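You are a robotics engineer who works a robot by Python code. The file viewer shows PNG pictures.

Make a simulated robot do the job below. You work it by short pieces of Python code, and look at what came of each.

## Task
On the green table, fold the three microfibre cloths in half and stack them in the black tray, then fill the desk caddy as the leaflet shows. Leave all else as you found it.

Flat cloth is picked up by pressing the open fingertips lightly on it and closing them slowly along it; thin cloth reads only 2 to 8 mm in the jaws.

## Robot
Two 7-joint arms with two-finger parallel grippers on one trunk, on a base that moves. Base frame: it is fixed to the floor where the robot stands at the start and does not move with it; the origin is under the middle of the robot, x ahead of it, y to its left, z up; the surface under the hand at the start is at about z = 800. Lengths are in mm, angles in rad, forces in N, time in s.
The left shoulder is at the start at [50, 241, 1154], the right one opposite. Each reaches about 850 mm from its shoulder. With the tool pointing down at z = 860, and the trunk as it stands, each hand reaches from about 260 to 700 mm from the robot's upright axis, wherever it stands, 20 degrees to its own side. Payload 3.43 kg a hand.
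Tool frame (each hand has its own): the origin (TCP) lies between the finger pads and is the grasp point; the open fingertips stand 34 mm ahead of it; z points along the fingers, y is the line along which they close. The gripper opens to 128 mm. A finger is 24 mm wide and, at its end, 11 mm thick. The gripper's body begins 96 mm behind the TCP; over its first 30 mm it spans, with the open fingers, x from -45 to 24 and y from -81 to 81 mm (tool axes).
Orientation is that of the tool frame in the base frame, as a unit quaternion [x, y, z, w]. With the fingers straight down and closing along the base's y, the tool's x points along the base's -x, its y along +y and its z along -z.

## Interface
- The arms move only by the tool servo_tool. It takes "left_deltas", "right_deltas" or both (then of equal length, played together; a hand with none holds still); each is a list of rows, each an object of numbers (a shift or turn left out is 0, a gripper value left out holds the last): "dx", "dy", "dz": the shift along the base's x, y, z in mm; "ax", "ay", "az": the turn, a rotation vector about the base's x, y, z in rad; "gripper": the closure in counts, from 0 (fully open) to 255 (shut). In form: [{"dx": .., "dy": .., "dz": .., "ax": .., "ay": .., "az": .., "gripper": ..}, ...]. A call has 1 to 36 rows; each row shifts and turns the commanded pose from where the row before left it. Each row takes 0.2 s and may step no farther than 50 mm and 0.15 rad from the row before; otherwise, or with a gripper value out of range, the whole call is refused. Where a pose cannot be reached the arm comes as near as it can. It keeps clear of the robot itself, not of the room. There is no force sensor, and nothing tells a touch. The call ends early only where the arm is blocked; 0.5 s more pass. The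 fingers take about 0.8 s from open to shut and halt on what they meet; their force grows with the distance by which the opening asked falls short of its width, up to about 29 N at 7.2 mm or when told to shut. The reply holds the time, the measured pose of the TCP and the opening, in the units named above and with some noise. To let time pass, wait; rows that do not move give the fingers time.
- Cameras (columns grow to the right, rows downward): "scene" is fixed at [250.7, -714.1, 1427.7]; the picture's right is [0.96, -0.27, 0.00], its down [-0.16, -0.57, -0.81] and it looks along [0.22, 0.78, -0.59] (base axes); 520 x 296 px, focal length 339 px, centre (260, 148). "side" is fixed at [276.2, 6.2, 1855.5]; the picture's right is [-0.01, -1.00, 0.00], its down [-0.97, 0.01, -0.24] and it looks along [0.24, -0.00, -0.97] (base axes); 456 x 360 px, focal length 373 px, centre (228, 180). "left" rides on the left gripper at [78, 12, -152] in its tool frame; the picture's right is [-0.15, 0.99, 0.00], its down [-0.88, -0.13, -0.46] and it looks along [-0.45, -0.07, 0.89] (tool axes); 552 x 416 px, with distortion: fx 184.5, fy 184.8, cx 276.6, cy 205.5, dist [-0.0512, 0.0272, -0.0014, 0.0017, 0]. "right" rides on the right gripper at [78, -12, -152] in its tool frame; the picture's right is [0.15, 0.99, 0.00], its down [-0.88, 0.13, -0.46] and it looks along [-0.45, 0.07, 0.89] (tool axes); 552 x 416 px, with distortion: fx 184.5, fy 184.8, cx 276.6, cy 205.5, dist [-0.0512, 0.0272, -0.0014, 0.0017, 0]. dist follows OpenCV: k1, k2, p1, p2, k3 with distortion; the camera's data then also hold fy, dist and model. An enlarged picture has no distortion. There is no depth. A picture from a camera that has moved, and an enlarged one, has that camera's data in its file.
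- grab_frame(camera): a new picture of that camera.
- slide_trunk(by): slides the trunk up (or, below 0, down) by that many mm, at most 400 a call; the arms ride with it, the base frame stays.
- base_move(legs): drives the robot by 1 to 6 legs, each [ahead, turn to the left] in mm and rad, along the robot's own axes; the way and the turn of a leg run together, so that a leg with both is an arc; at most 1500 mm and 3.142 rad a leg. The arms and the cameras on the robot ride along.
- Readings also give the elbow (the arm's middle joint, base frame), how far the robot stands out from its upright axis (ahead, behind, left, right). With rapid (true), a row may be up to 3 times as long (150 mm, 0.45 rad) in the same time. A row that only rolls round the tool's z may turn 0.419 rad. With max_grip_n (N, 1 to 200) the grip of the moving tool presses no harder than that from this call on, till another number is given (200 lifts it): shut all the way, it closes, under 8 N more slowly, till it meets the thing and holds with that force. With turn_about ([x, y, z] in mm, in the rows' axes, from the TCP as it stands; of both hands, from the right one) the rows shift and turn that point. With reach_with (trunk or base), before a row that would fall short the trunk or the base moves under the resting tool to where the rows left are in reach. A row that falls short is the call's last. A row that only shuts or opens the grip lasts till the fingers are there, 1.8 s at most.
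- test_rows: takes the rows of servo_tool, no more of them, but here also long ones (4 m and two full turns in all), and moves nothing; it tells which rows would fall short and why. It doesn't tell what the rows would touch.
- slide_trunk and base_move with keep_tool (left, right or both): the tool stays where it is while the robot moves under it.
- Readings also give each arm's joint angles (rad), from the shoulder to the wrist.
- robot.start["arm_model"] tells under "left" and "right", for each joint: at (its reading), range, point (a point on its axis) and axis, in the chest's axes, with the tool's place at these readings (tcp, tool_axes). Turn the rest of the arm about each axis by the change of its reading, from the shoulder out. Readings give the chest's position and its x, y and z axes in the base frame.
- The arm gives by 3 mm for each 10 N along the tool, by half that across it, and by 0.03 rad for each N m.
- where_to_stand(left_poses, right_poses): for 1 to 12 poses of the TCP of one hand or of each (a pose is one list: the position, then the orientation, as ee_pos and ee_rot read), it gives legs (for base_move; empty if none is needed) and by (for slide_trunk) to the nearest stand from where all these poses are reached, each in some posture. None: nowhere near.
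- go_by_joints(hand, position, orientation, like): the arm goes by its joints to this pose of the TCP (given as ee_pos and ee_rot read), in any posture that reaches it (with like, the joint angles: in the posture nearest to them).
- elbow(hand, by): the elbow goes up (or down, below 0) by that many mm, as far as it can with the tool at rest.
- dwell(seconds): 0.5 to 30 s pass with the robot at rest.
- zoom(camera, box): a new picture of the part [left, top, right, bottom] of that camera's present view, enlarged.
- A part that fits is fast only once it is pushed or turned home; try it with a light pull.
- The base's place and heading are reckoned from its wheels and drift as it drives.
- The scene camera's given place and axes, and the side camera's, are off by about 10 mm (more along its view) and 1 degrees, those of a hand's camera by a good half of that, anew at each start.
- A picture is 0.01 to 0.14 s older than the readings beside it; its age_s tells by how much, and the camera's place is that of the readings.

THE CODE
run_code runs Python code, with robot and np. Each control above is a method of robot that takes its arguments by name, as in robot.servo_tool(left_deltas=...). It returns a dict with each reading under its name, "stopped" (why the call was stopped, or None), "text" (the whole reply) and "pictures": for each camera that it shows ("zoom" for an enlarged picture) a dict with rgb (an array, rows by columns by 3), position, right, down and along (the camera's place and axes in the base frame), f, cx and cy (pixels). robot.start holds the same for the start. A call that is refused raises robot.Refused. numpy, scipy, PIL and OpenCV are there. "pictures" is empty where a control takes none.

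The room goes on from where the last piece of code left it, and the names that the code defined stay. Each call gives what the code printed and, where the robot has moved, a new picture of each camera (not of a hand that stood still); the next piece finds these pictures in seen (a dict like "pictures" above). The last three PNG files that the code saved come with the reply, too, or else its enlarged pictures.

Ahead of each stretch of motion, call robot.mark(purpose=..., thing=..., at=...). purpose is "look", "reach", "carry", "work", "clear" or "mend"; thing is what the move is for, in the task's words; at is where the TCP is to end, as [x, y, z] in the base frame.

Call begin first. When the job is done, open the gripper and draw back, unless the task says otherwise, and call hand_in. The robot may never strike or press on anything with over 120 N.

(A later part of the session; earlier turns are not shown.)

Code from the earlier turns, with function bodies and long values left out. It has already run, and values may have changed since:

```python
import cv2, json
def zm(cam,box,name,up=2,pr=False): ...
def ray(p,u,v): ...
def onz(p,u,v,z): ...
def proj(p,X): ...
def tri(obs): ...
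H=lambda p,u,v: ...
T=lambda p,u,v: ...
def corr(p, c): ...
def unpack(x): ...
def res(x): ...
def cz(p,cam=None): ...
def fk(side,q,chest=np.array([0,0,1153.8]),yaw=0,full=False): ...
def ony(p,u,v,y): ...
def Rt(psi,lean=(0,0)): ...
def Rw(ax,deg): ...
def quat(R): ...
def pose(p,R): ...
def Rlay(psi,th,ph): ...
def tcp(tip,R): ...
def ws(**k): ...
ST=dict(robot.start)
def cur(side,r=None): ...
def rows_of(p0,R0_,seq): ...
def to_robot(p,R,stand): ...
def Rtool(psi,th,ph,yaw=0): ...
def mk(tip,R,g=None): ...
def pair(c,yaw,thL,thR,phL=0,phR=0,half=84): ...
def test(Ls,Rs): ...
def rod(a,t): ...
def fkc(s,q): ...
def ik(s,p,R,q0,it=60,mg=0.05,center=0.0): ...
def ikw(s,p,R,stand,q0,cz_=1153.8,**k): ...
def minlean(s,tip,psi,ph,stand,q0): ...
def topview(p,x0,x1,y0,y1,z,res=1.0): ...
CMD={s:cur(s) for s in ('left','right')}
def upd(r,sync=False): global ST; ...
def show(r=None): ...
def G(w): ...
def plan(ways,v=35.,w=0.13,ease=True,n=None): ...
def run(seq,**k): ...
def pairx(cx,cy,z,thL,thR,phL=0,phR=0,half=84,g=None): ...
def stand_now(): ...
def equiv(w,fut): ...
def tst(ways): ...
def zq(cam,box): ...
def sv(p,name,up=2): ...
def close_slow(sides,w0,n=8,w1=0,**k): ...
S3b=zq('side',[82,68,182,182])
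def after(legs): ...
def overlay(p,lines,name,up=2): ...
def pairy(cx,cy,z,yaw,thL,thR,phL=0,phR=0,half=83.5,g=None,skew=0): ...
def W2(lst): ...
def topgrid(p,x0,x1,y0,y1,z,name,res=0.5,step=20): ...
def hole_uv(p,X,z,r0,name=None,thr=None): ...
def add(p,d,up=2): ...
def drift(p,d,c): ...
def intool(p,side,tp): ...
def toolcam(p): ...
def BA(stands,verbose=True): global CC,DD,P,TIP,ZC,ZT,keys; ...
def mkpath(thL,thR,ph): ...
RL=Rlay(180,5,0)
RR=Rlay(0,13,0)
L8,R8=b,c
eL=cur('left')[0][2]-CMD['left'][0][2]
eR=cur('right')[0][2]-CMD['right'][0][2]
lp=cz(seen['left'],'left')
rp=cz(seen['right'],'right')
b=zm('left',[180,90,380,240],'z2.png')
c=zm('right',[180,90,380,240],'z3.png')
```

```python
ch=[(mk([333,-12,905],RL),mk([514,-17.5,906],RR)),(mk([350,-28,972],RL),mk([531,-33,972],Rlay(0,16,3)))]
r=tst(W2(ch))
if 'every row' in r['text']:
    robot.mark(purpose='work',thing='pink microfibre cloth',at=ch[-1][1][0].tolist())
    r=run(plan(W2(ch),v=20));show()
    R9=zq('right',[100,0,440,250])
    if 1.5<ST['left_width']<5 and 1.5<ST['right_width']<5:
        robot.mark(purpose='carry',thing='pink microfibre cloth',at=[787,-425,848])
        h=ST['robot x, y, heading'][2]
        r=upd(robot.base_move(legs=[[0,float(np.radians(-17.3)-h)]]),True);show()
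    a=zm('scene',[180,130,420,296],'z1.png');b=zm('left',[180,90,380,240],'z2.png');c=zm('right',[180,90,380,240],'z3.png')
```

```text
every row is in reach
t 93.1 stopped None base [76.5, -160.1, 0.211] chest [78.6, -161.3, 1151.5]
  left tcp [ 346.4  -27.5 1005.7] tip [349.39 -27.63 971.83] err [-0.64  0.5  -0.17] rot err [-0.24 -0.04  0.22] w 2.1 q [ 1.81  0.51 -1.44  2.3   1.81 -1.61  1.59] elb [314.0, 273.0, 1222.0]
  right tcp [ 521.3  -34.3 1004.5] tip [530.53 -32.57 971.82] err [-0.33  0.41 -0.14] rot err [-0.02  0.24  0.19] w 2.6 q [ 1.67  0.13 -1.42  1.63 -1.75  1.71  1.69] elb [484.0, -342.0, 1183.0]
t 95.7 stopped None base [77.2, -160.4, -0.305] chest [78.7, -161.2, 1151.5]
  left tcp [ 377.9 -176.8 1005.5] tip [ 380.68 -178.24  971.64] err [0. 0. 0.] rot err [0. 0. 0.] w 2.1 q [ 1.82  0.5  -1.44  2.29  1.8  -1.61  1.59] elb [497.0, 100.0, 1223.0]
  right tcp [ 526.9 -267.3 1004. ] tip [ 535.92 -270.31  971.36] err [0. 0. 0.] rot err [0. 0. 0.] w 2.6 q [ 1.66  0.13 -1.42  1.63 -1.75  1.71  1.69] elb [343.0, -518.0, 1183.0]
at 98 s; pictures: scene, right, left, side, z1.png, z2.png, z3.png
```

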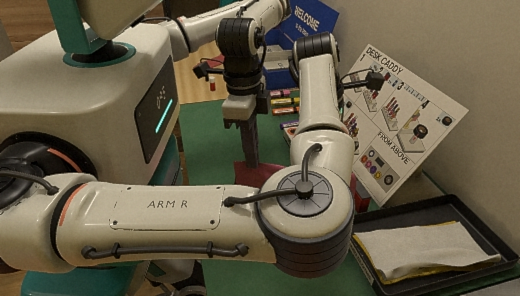

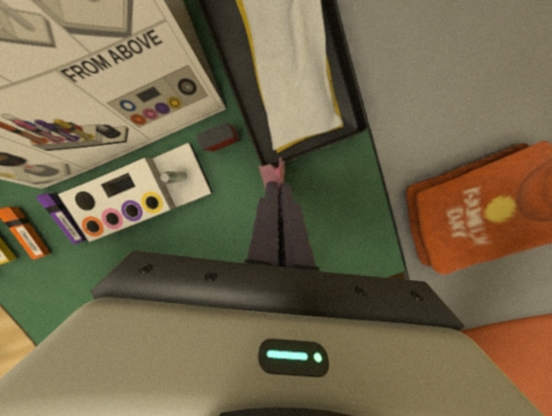

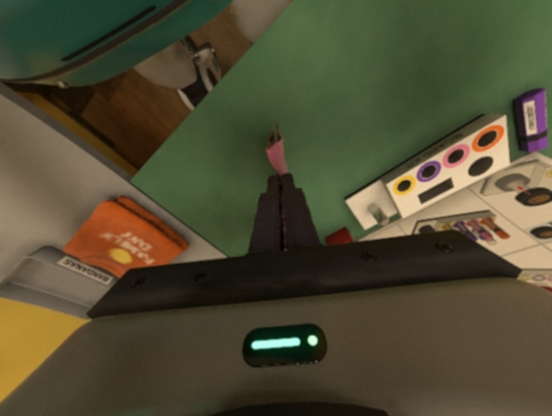

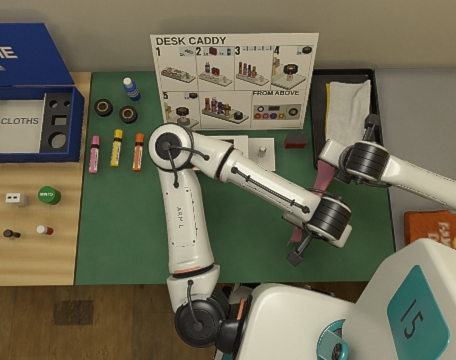

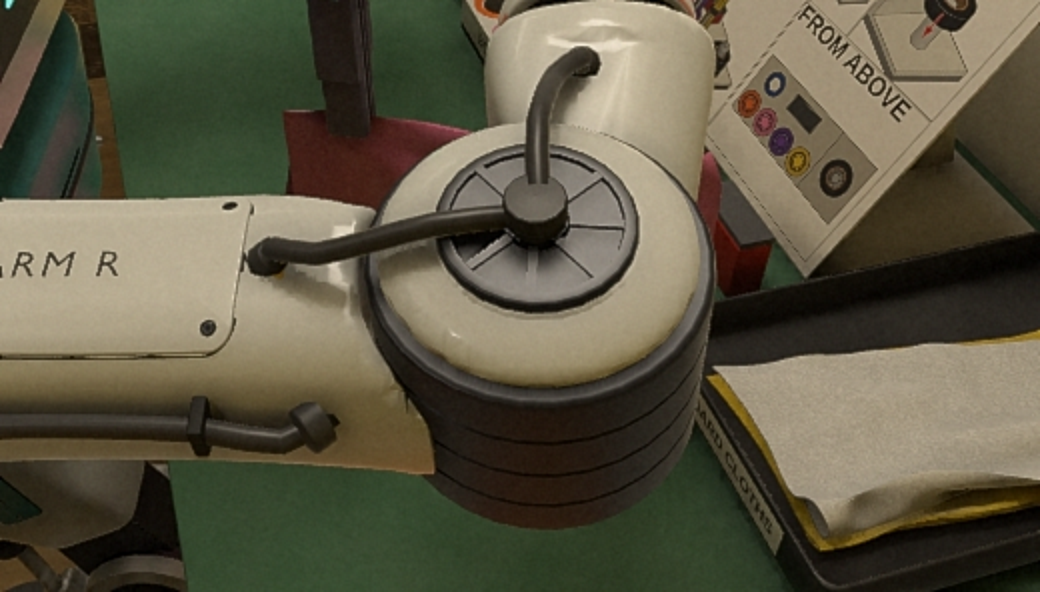

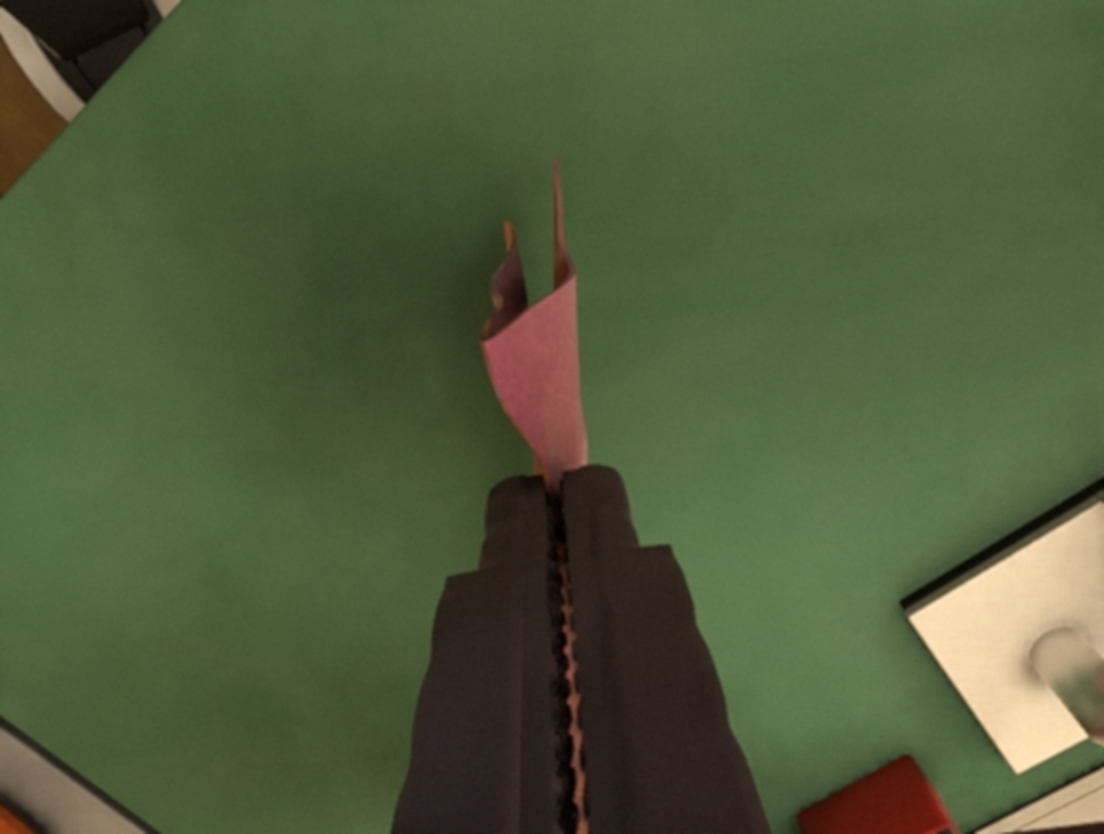

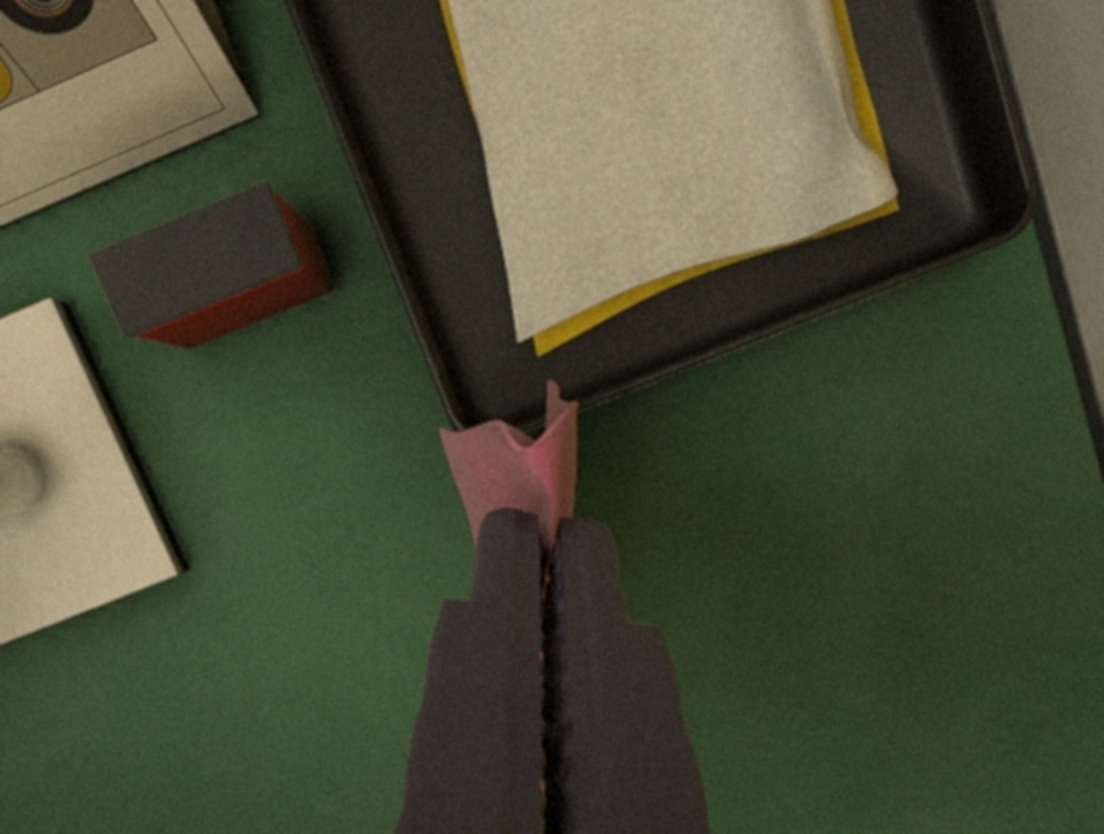

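```python
hf=90.3;thL,thR,ph=13,45,38
w1=[pairy(580,-275,972,-12,9,27,0,20,half=hf,skew=-1),pairy(690,-292,962,-1,thL,thR-6,0,ph-3,half=hf,skew=-1),pairy(718,-297,942,0,thL,thR-3,0,ph,half=hf,skew=-2)]
w2=[pairy(718,-303,928,0,thL,thR-3,0,ph,half=hf,skew=-2),pairy(718,-331,901,0,thL,thR-2,0,ph,half=hf,skew=-2),pairy(718,-371,861,0,thL,thR-1,0,ph,half=hf,skew=-2),(mk([627.7,-403,825],Rlay(180,thL+1,0)),mk([808.3,-411,832],Rlay(0,thR,ph)))]
r=tst(W2(w1+w2))
if 'every row' in r['text']:
    robot.mark(purpose='carry',thing='pink microfibre cloth',at=w2[-1][1][0].tolist())
    r=run(plan(W2(w1),v=24,w=0.09));show()
    a=zm('side',[300,55,400,180],'z1.png');b=zm('left',[130,70,430,296],'z2.png');c=zm('right',[130,70,430,296],'z3.png')
```

```text
every row is in reach
t 100.9 stopped None base [77.2, -160.4, -0.305] chest [78.6, -161.5, 1150.8]
  left tcp [ 620.2 -294.5  974.4] tip [ 627.83 -294.52  941.27] err [ 0.09 -0.65 -0.73] rot err [ 0.04  0.03 -0.34] w 2.1 q [ 1.72  0.19 -1.63  1.3   1.5  -1.55  1.41] elb [500.0, -1.0, 1197.0]
  right tcp [ 785.2 -316.6  961.4] tip [ 808.04 -301.01  941.62] err [-0.29 -0.89 -0.51] rot err [ 0.08 -0.28  0.02] w 2.6 q [ 1.32  0.11 -1.18  0.83 -1.7   0.74  0.49] elb [339.0, -511.0, 1081.0]
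at 101 s; pictures: scene, right, left, side, z1.png, z2.png, z3.png
```

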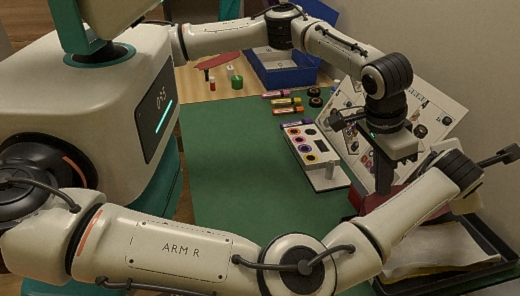

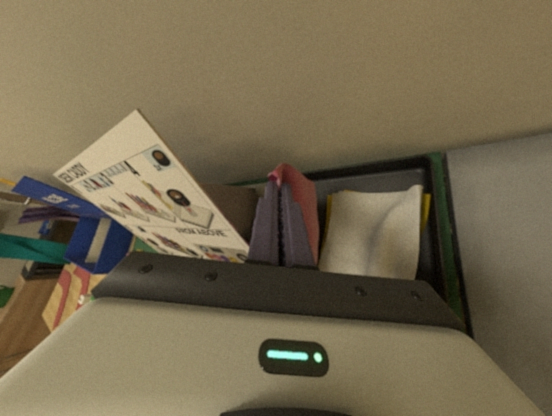

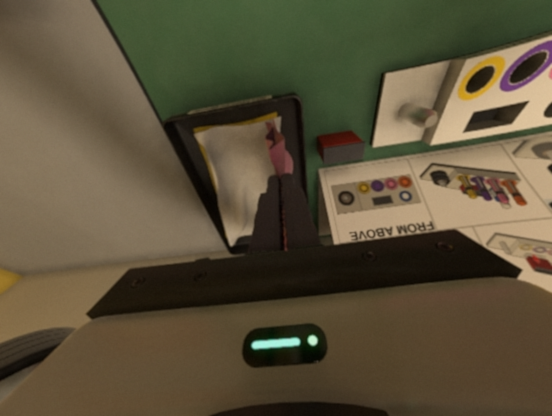

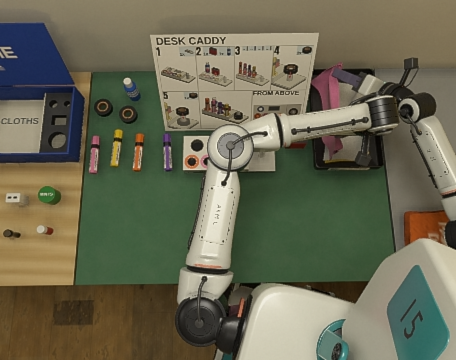

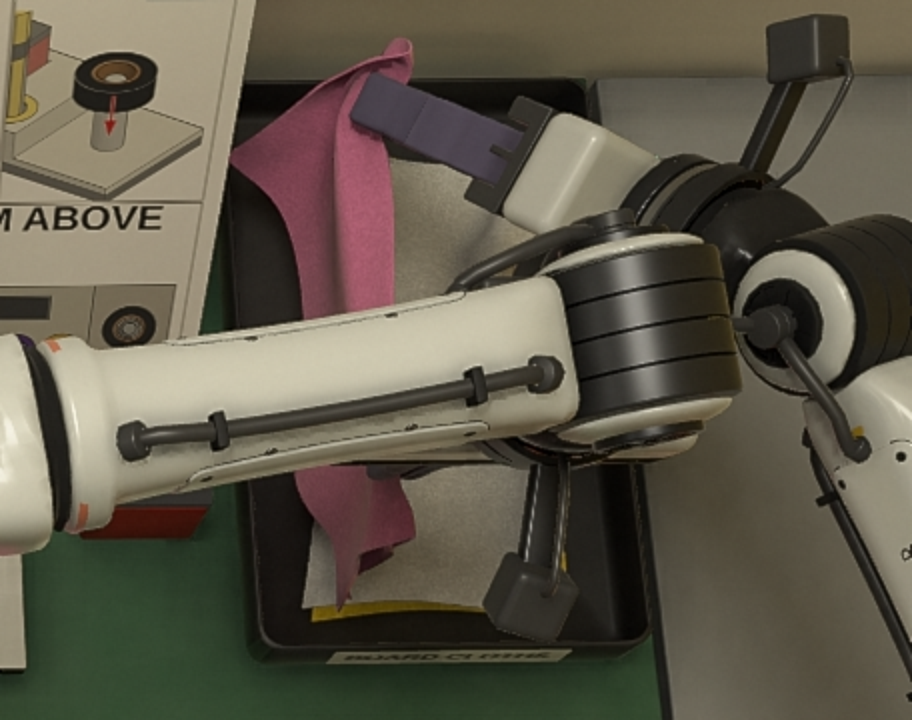

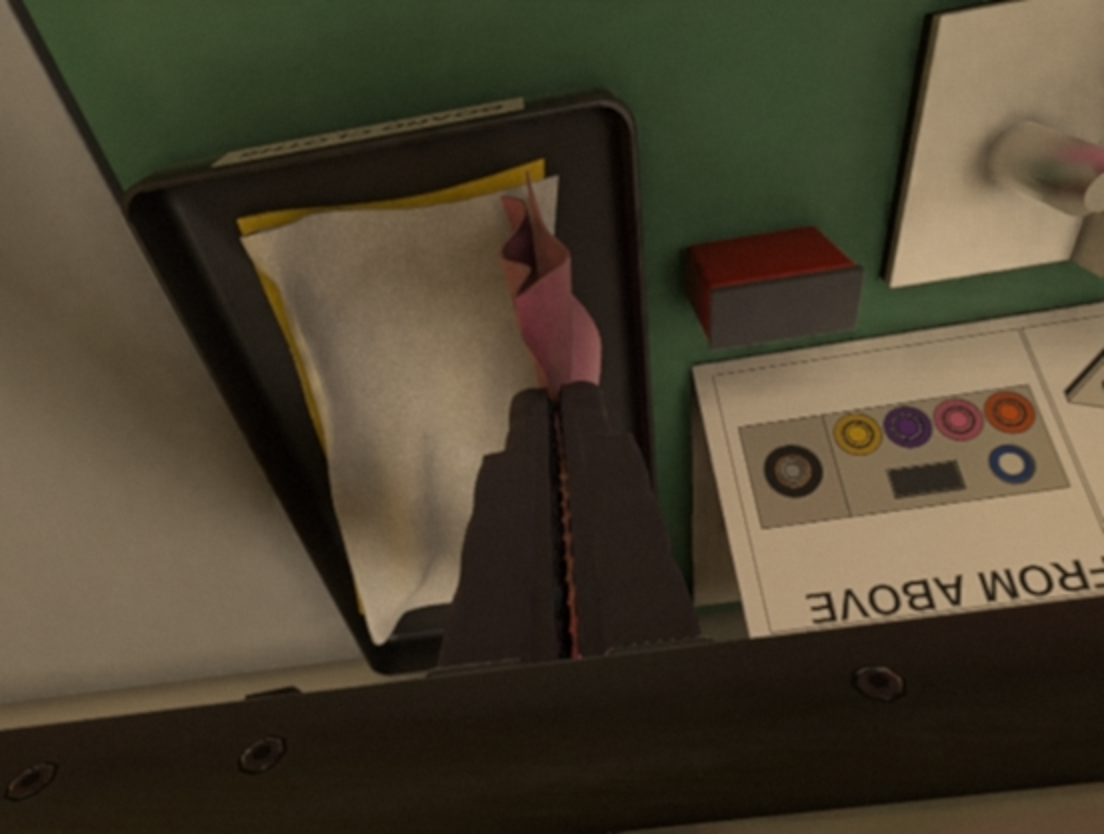

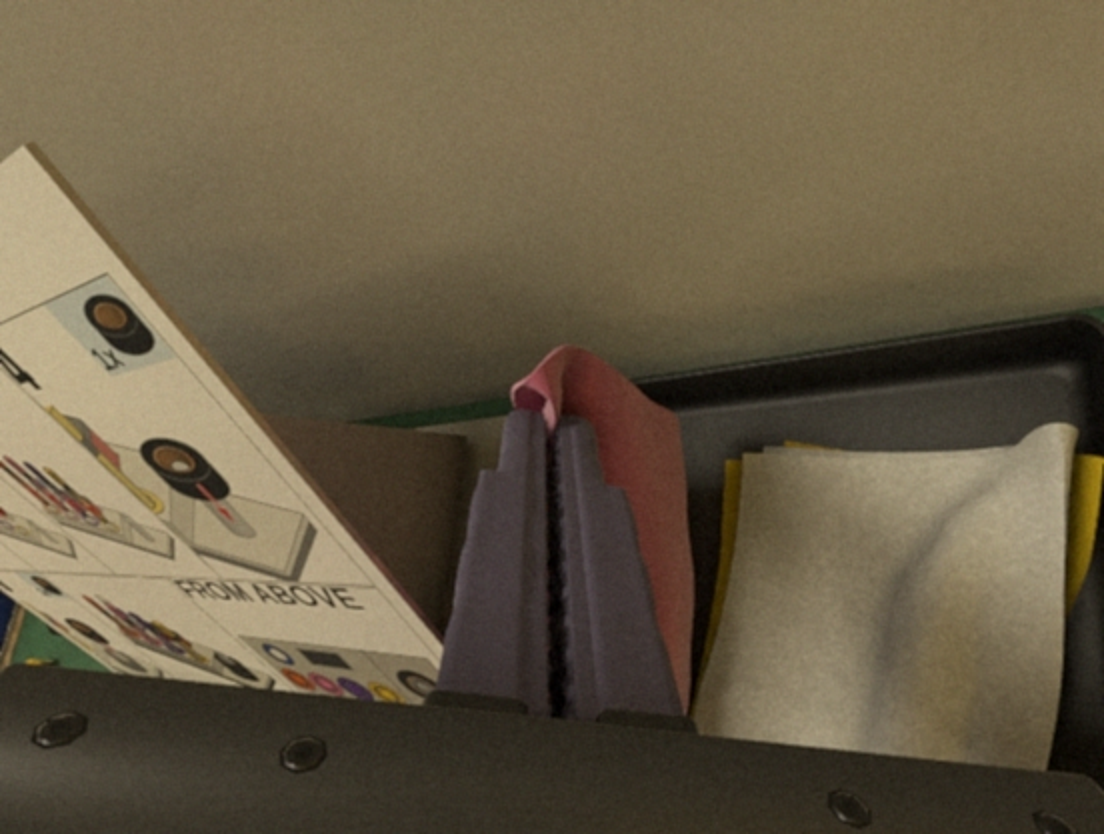

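```python
w2=[pairy(717,-305,929,0,thL,thR-3,0,ph,half=hf,skew=-2),pairy(717,-333,903,0,thL,thR-2,0,ph,half=hf,skew=-2),pairy(717,-372,863,0,thL,thR-1,0,ph,half=hf,skew=-2),(mk([626.7,-403,827],Rlay(180,thL+1,0)),mk([807.3,-411,833],Rlay(0,thR,ph)))]
robot.mark(purpose='carry',thing='pink microfibre cloth',at=w2[-1][1][0].tolist())
r=run(plan(W2(w2),v=13,w=0.08));show()
a=zm('side',[300,55,400,180],'z1.png');b=zm('left',[130,70,430,296],'z2.png');c=zm('right',[130,70,430,296],'z3.png')
```

```text
t 104.7 stopped None base [77.2, -160.4, -0.305] chest [78.6, -161.4, 1151.8]
  left tcp [ 618.5 -403.2  859.9] tip [ 626.73 -403.28  826.91] err [ 0.03 -0.2  -0.09] rot err [-0.1  -0.01 -0.13] w 2.1 q [ 1.5  -0.25 -1.71  0.7   1.38 -1.36  1.29] elb [450.0, -126.0, 1127.0]
  right tcp [ 782.2 -426.1  851.9] tip [ 806.28 -411.26  833.03] err [-1.06 -0.3  -0.05] rot err [-0.04 -0.2   0.12] w 2.6 q [ 1.14  0.14 -1.    0.54 -1.46  0.68 -0.11] elb [319.0, -518.0, 1033.0]
at 105 s; pictures: scene, right, left, side, z1.png, z2.png, z3.png
```

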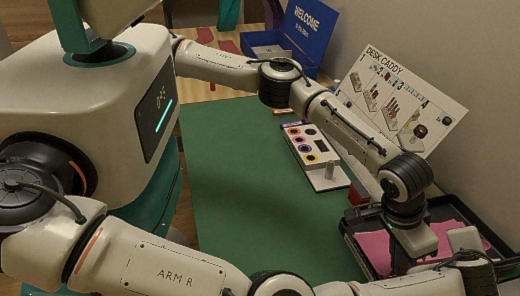

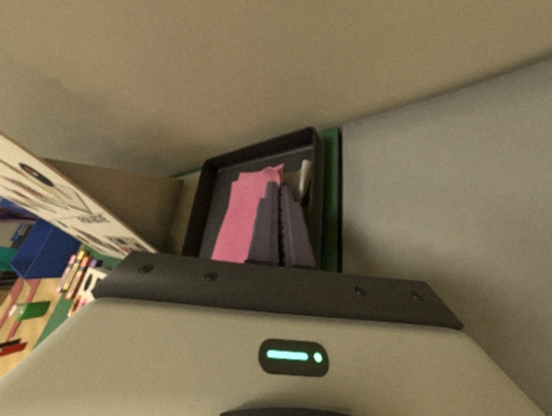

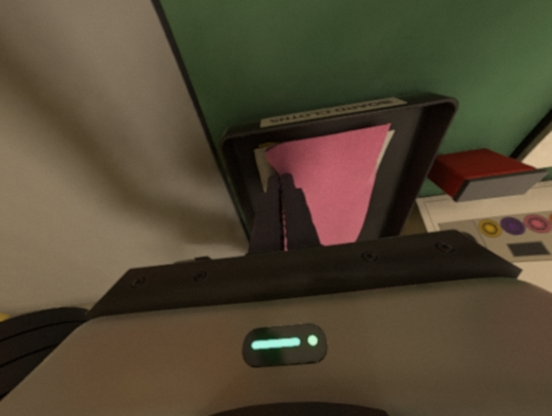

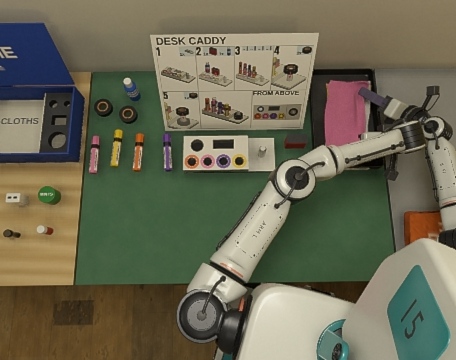

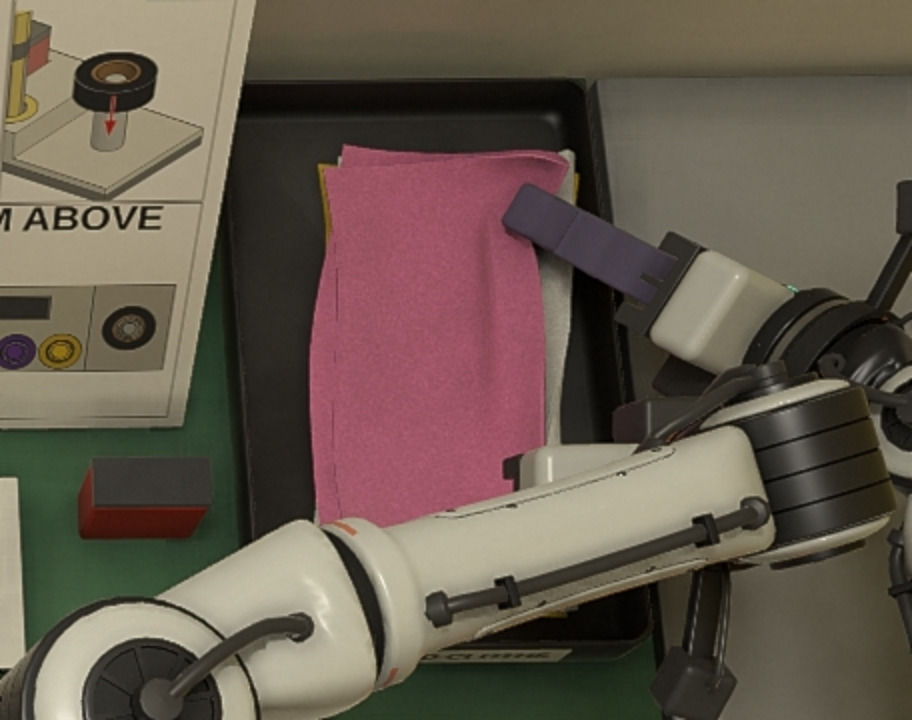

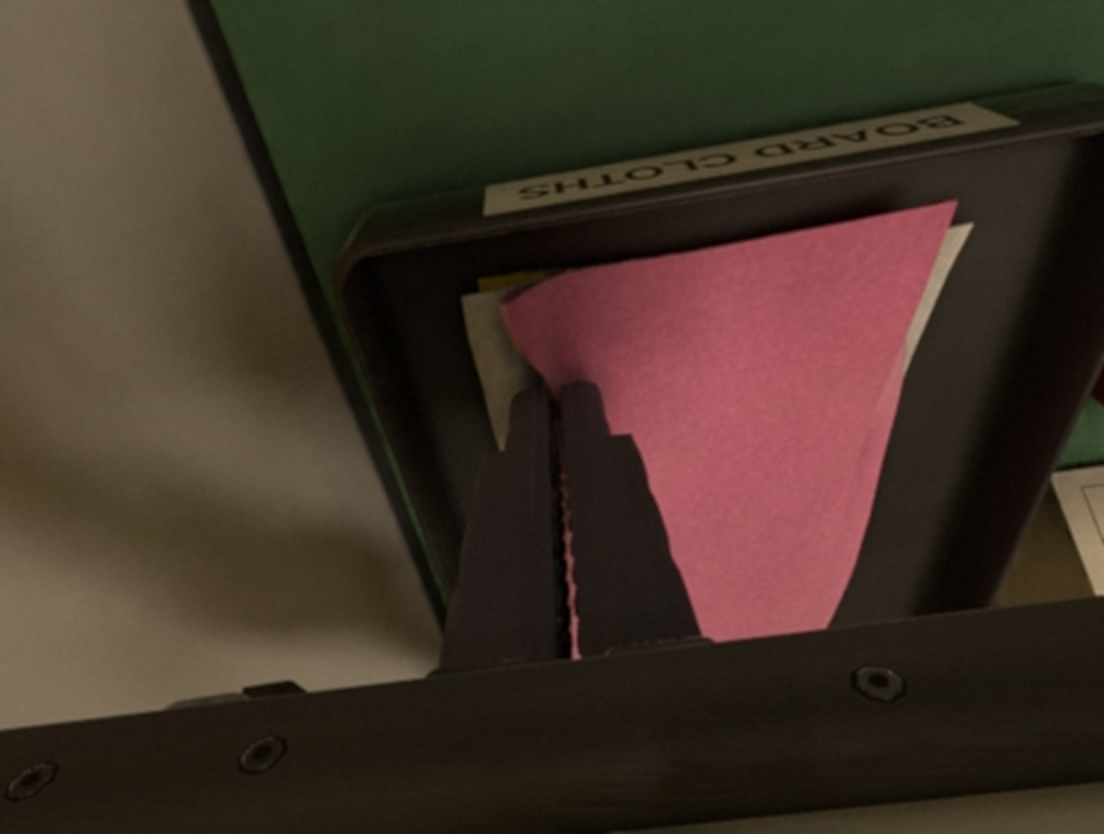

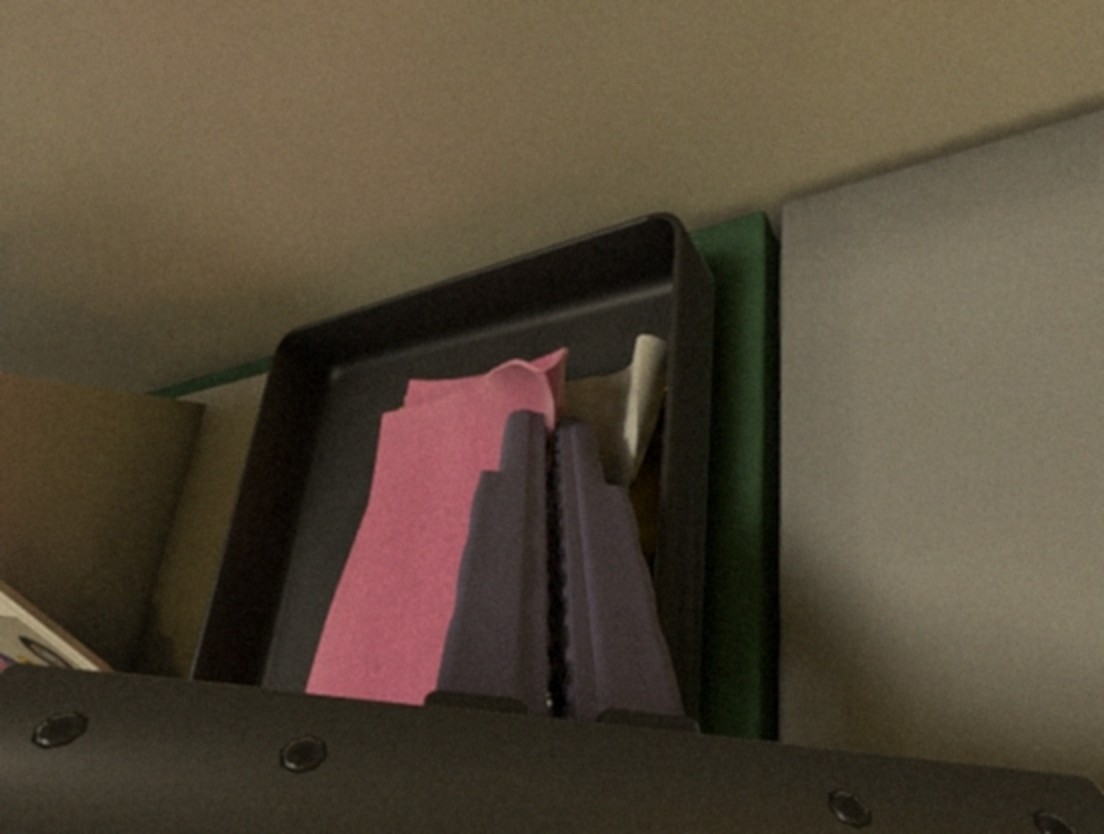

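```python
RL=Rlay(180,14,0);RL2=Rlay(180,15,-1);RR=Rlay(0,45,38);g=G(22)
a2=[(mk([626.7,-405,830],RL2,g),mk([806.5,-411,839],RR,g))]
RE=Rt(180)
a3=[(mk([623,-405,853],RL2,g),mk([793,-422,858],RR,g)),(mk([622,-365,900],Rlay(180,12,-1),G(90)),mk([755,-425,900],Rlay(0,42,37),G(90))),(mk([635,-255,912],Rlay(180,5,0),G(90)),mk([670,-425,925],Rlay(0,34,33),0)),(mk([648,-196,880],RE,G(90)),mk([600,-425,935],Rlay(0,28,30),0))]
r=tst(W2(a2+a3))
if 'every row' in r['text']:
    robot.mark(purpose='clear',thing='pink microfibre cloth',at=a3[0][0][0].tolist())
    r=run(plan(W2(a2),n=3));show()
    robot.mark(purpose='reach',thing='eraser',at=[648,-196,868])
    r=run(plan(W2(a3),v=28));show()
    a=zm('side',[300,55,400,180],'z1.png');b=zm('left',[180,90,380,240],'z2.png');c=zm('right',[130,40,430,266],'z3.png')
```

```text
every row is in reach
t 105.9 stopped None base [77.2, -160.4, -0.305] chest [78.7, -161.3, 1151.8]
  left tcp [ 618.  -405.2  862.6] tip [ 626.9  -405.82  829.79] err [ 0.1  -0.77 -0.24] rot err [-0.01 -0.18 -0.25] w 22.1 q [ 1.5  -0.23 -1.71  0.75  1.36 -1.35  1.33] elb [454.0, -121.0, 1129.0]
  right tcp [ 782.8 -425.9  857.8] tip [ 806.88 -411.06  838.93] err [ 0.34 -0.1  -0.15] rot err [-0.04 -0.2   0.12] w 21.6 q [ 1.15  0.15 -1.01  0.56 -1.47  0.68 -0.09] elb [319.0, -520.0, 1035.0]
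t 108.7 stopped None base [77.2, -160.5, -0.305] chest [78.7, -161.3, 1151.5]
  left tcp [ 647.8 -196.2  913. ] tip [ 647.8 -196.2  879. ] err [-0.2 -0.2 -1. ] rot err [-0.    0.   -0.11] w 90.2 q [ 1.6   0.42 -1.62  1.27  1.61 -1.54  1.15] elb [508.0, 70.0, 1159.0]
  right tcp [ 584.3 -439.9  960.8] tip [ 600.22 -424.96  934.74] err [ 0.26  0.11 -0.2 ] rot err [-0.13  0.11 -0.05] w 127.6 q [ 1.26  0.79 -1.16  1.66 -1.6   1.09  0.61] elb [206.0, -670.0, 1087.0]
at 109 s; pictures: scene, right, left, side, z1.png, z2.png, z3.png
```

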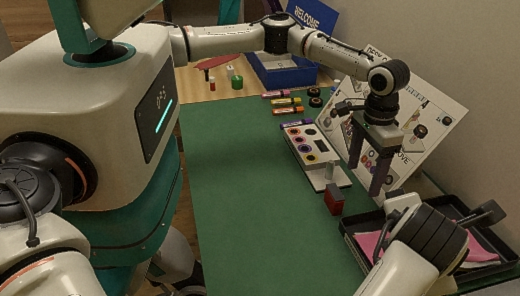

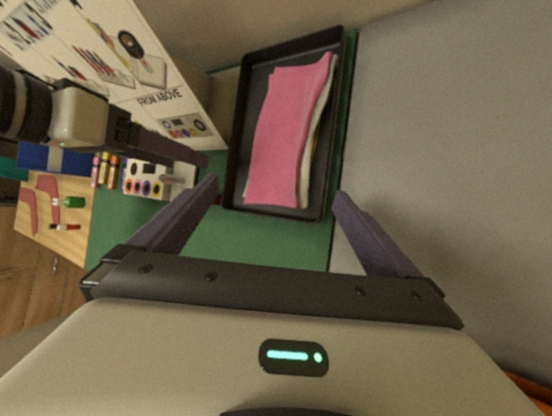

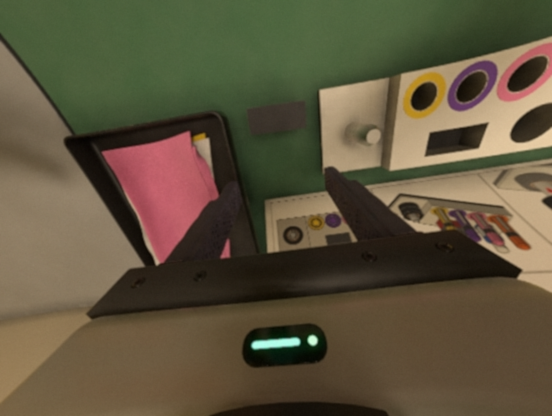

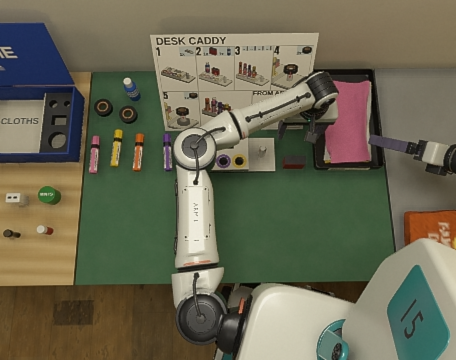

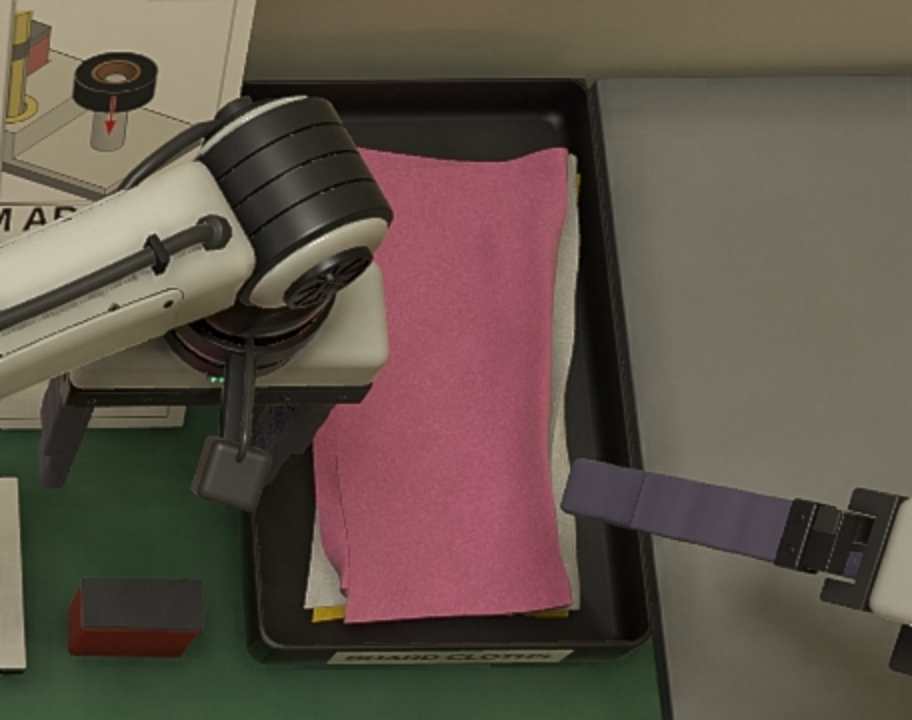

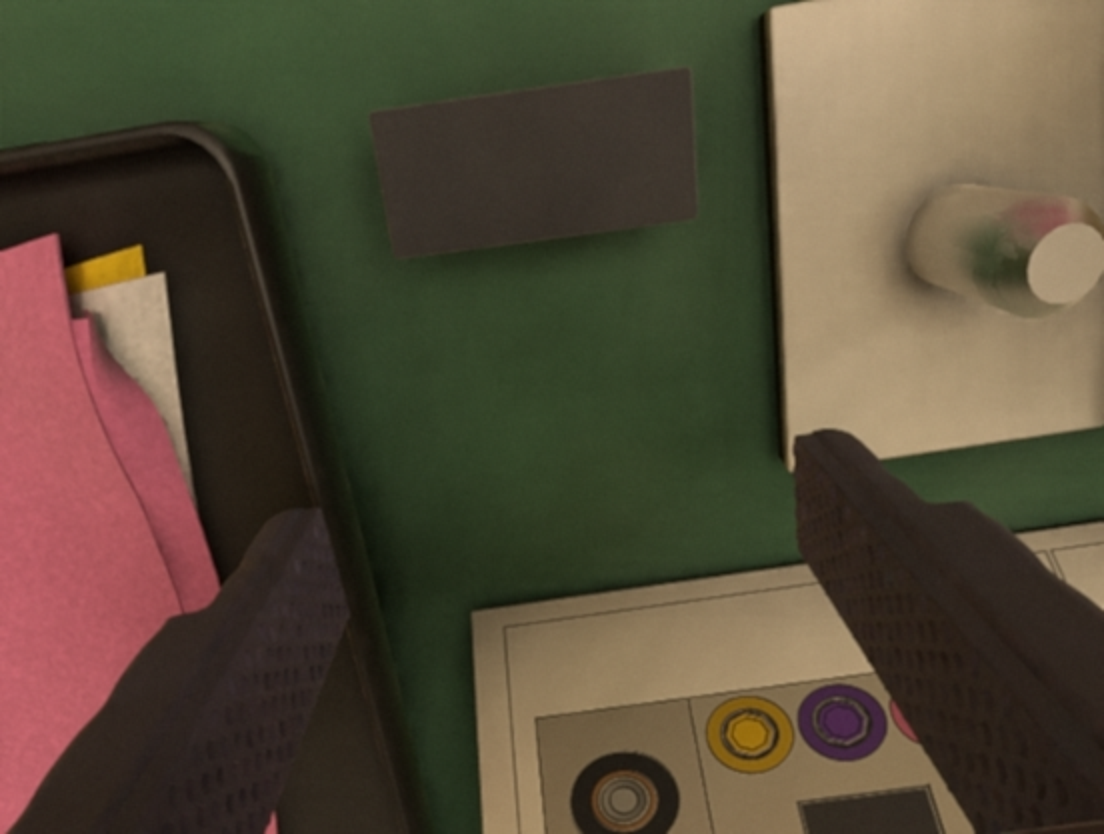

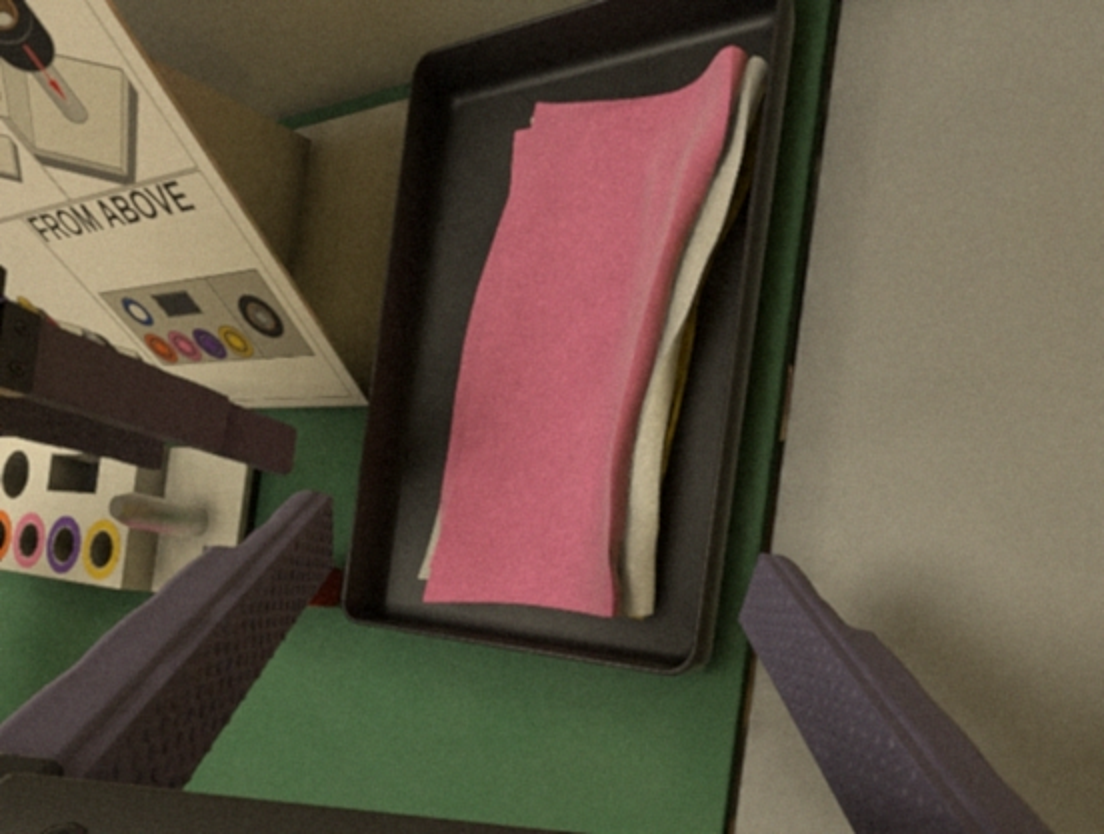

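```python
b['cam']='left';L10=b
L10b=zq('left',[370,40,552,180]);S5=zq('side',[225,125,325,185]);C6=zq('scene',[270,110,380,225]);S5b=zq('side',[82,68,182,182])
sv(L10b,'z1.png');sv(S5,'z2.png');sv(C6,'z3.png',3)
E=np.array([onz(*H(cz(L10),*uv),851) for uv in [(370,114),(690,68),(697,217),(396,259)]]);print(E,E.mean(0),np.linalg.norm(E-np.roll(E,1,0),axis=1))
d=np.abs(cv2.GaussianBlur(S5b['rgb'],(0,0),1.5).astype(int)-cv2.GaussianBlur(S3b['rgb'],(0,0),1.5)).max(2);print((d>40).mean(),np.where((d>40).any(0))[0][[0,-1]])
```

```text
[[ 570.86 -219.78  851.  ]
 [ 572.75 -159.74  851.  ]
 [ 598.3  -160.59  851.  ]
 [ 596.64 -220.55  851.  ]] [ 584.64 -190.17  851.  ] [25.78 60.07 25.56 59.99]
0.13824926900584794 [  0 455]
at 109 s; pictures: z1.png, z2.png, z3.png
```

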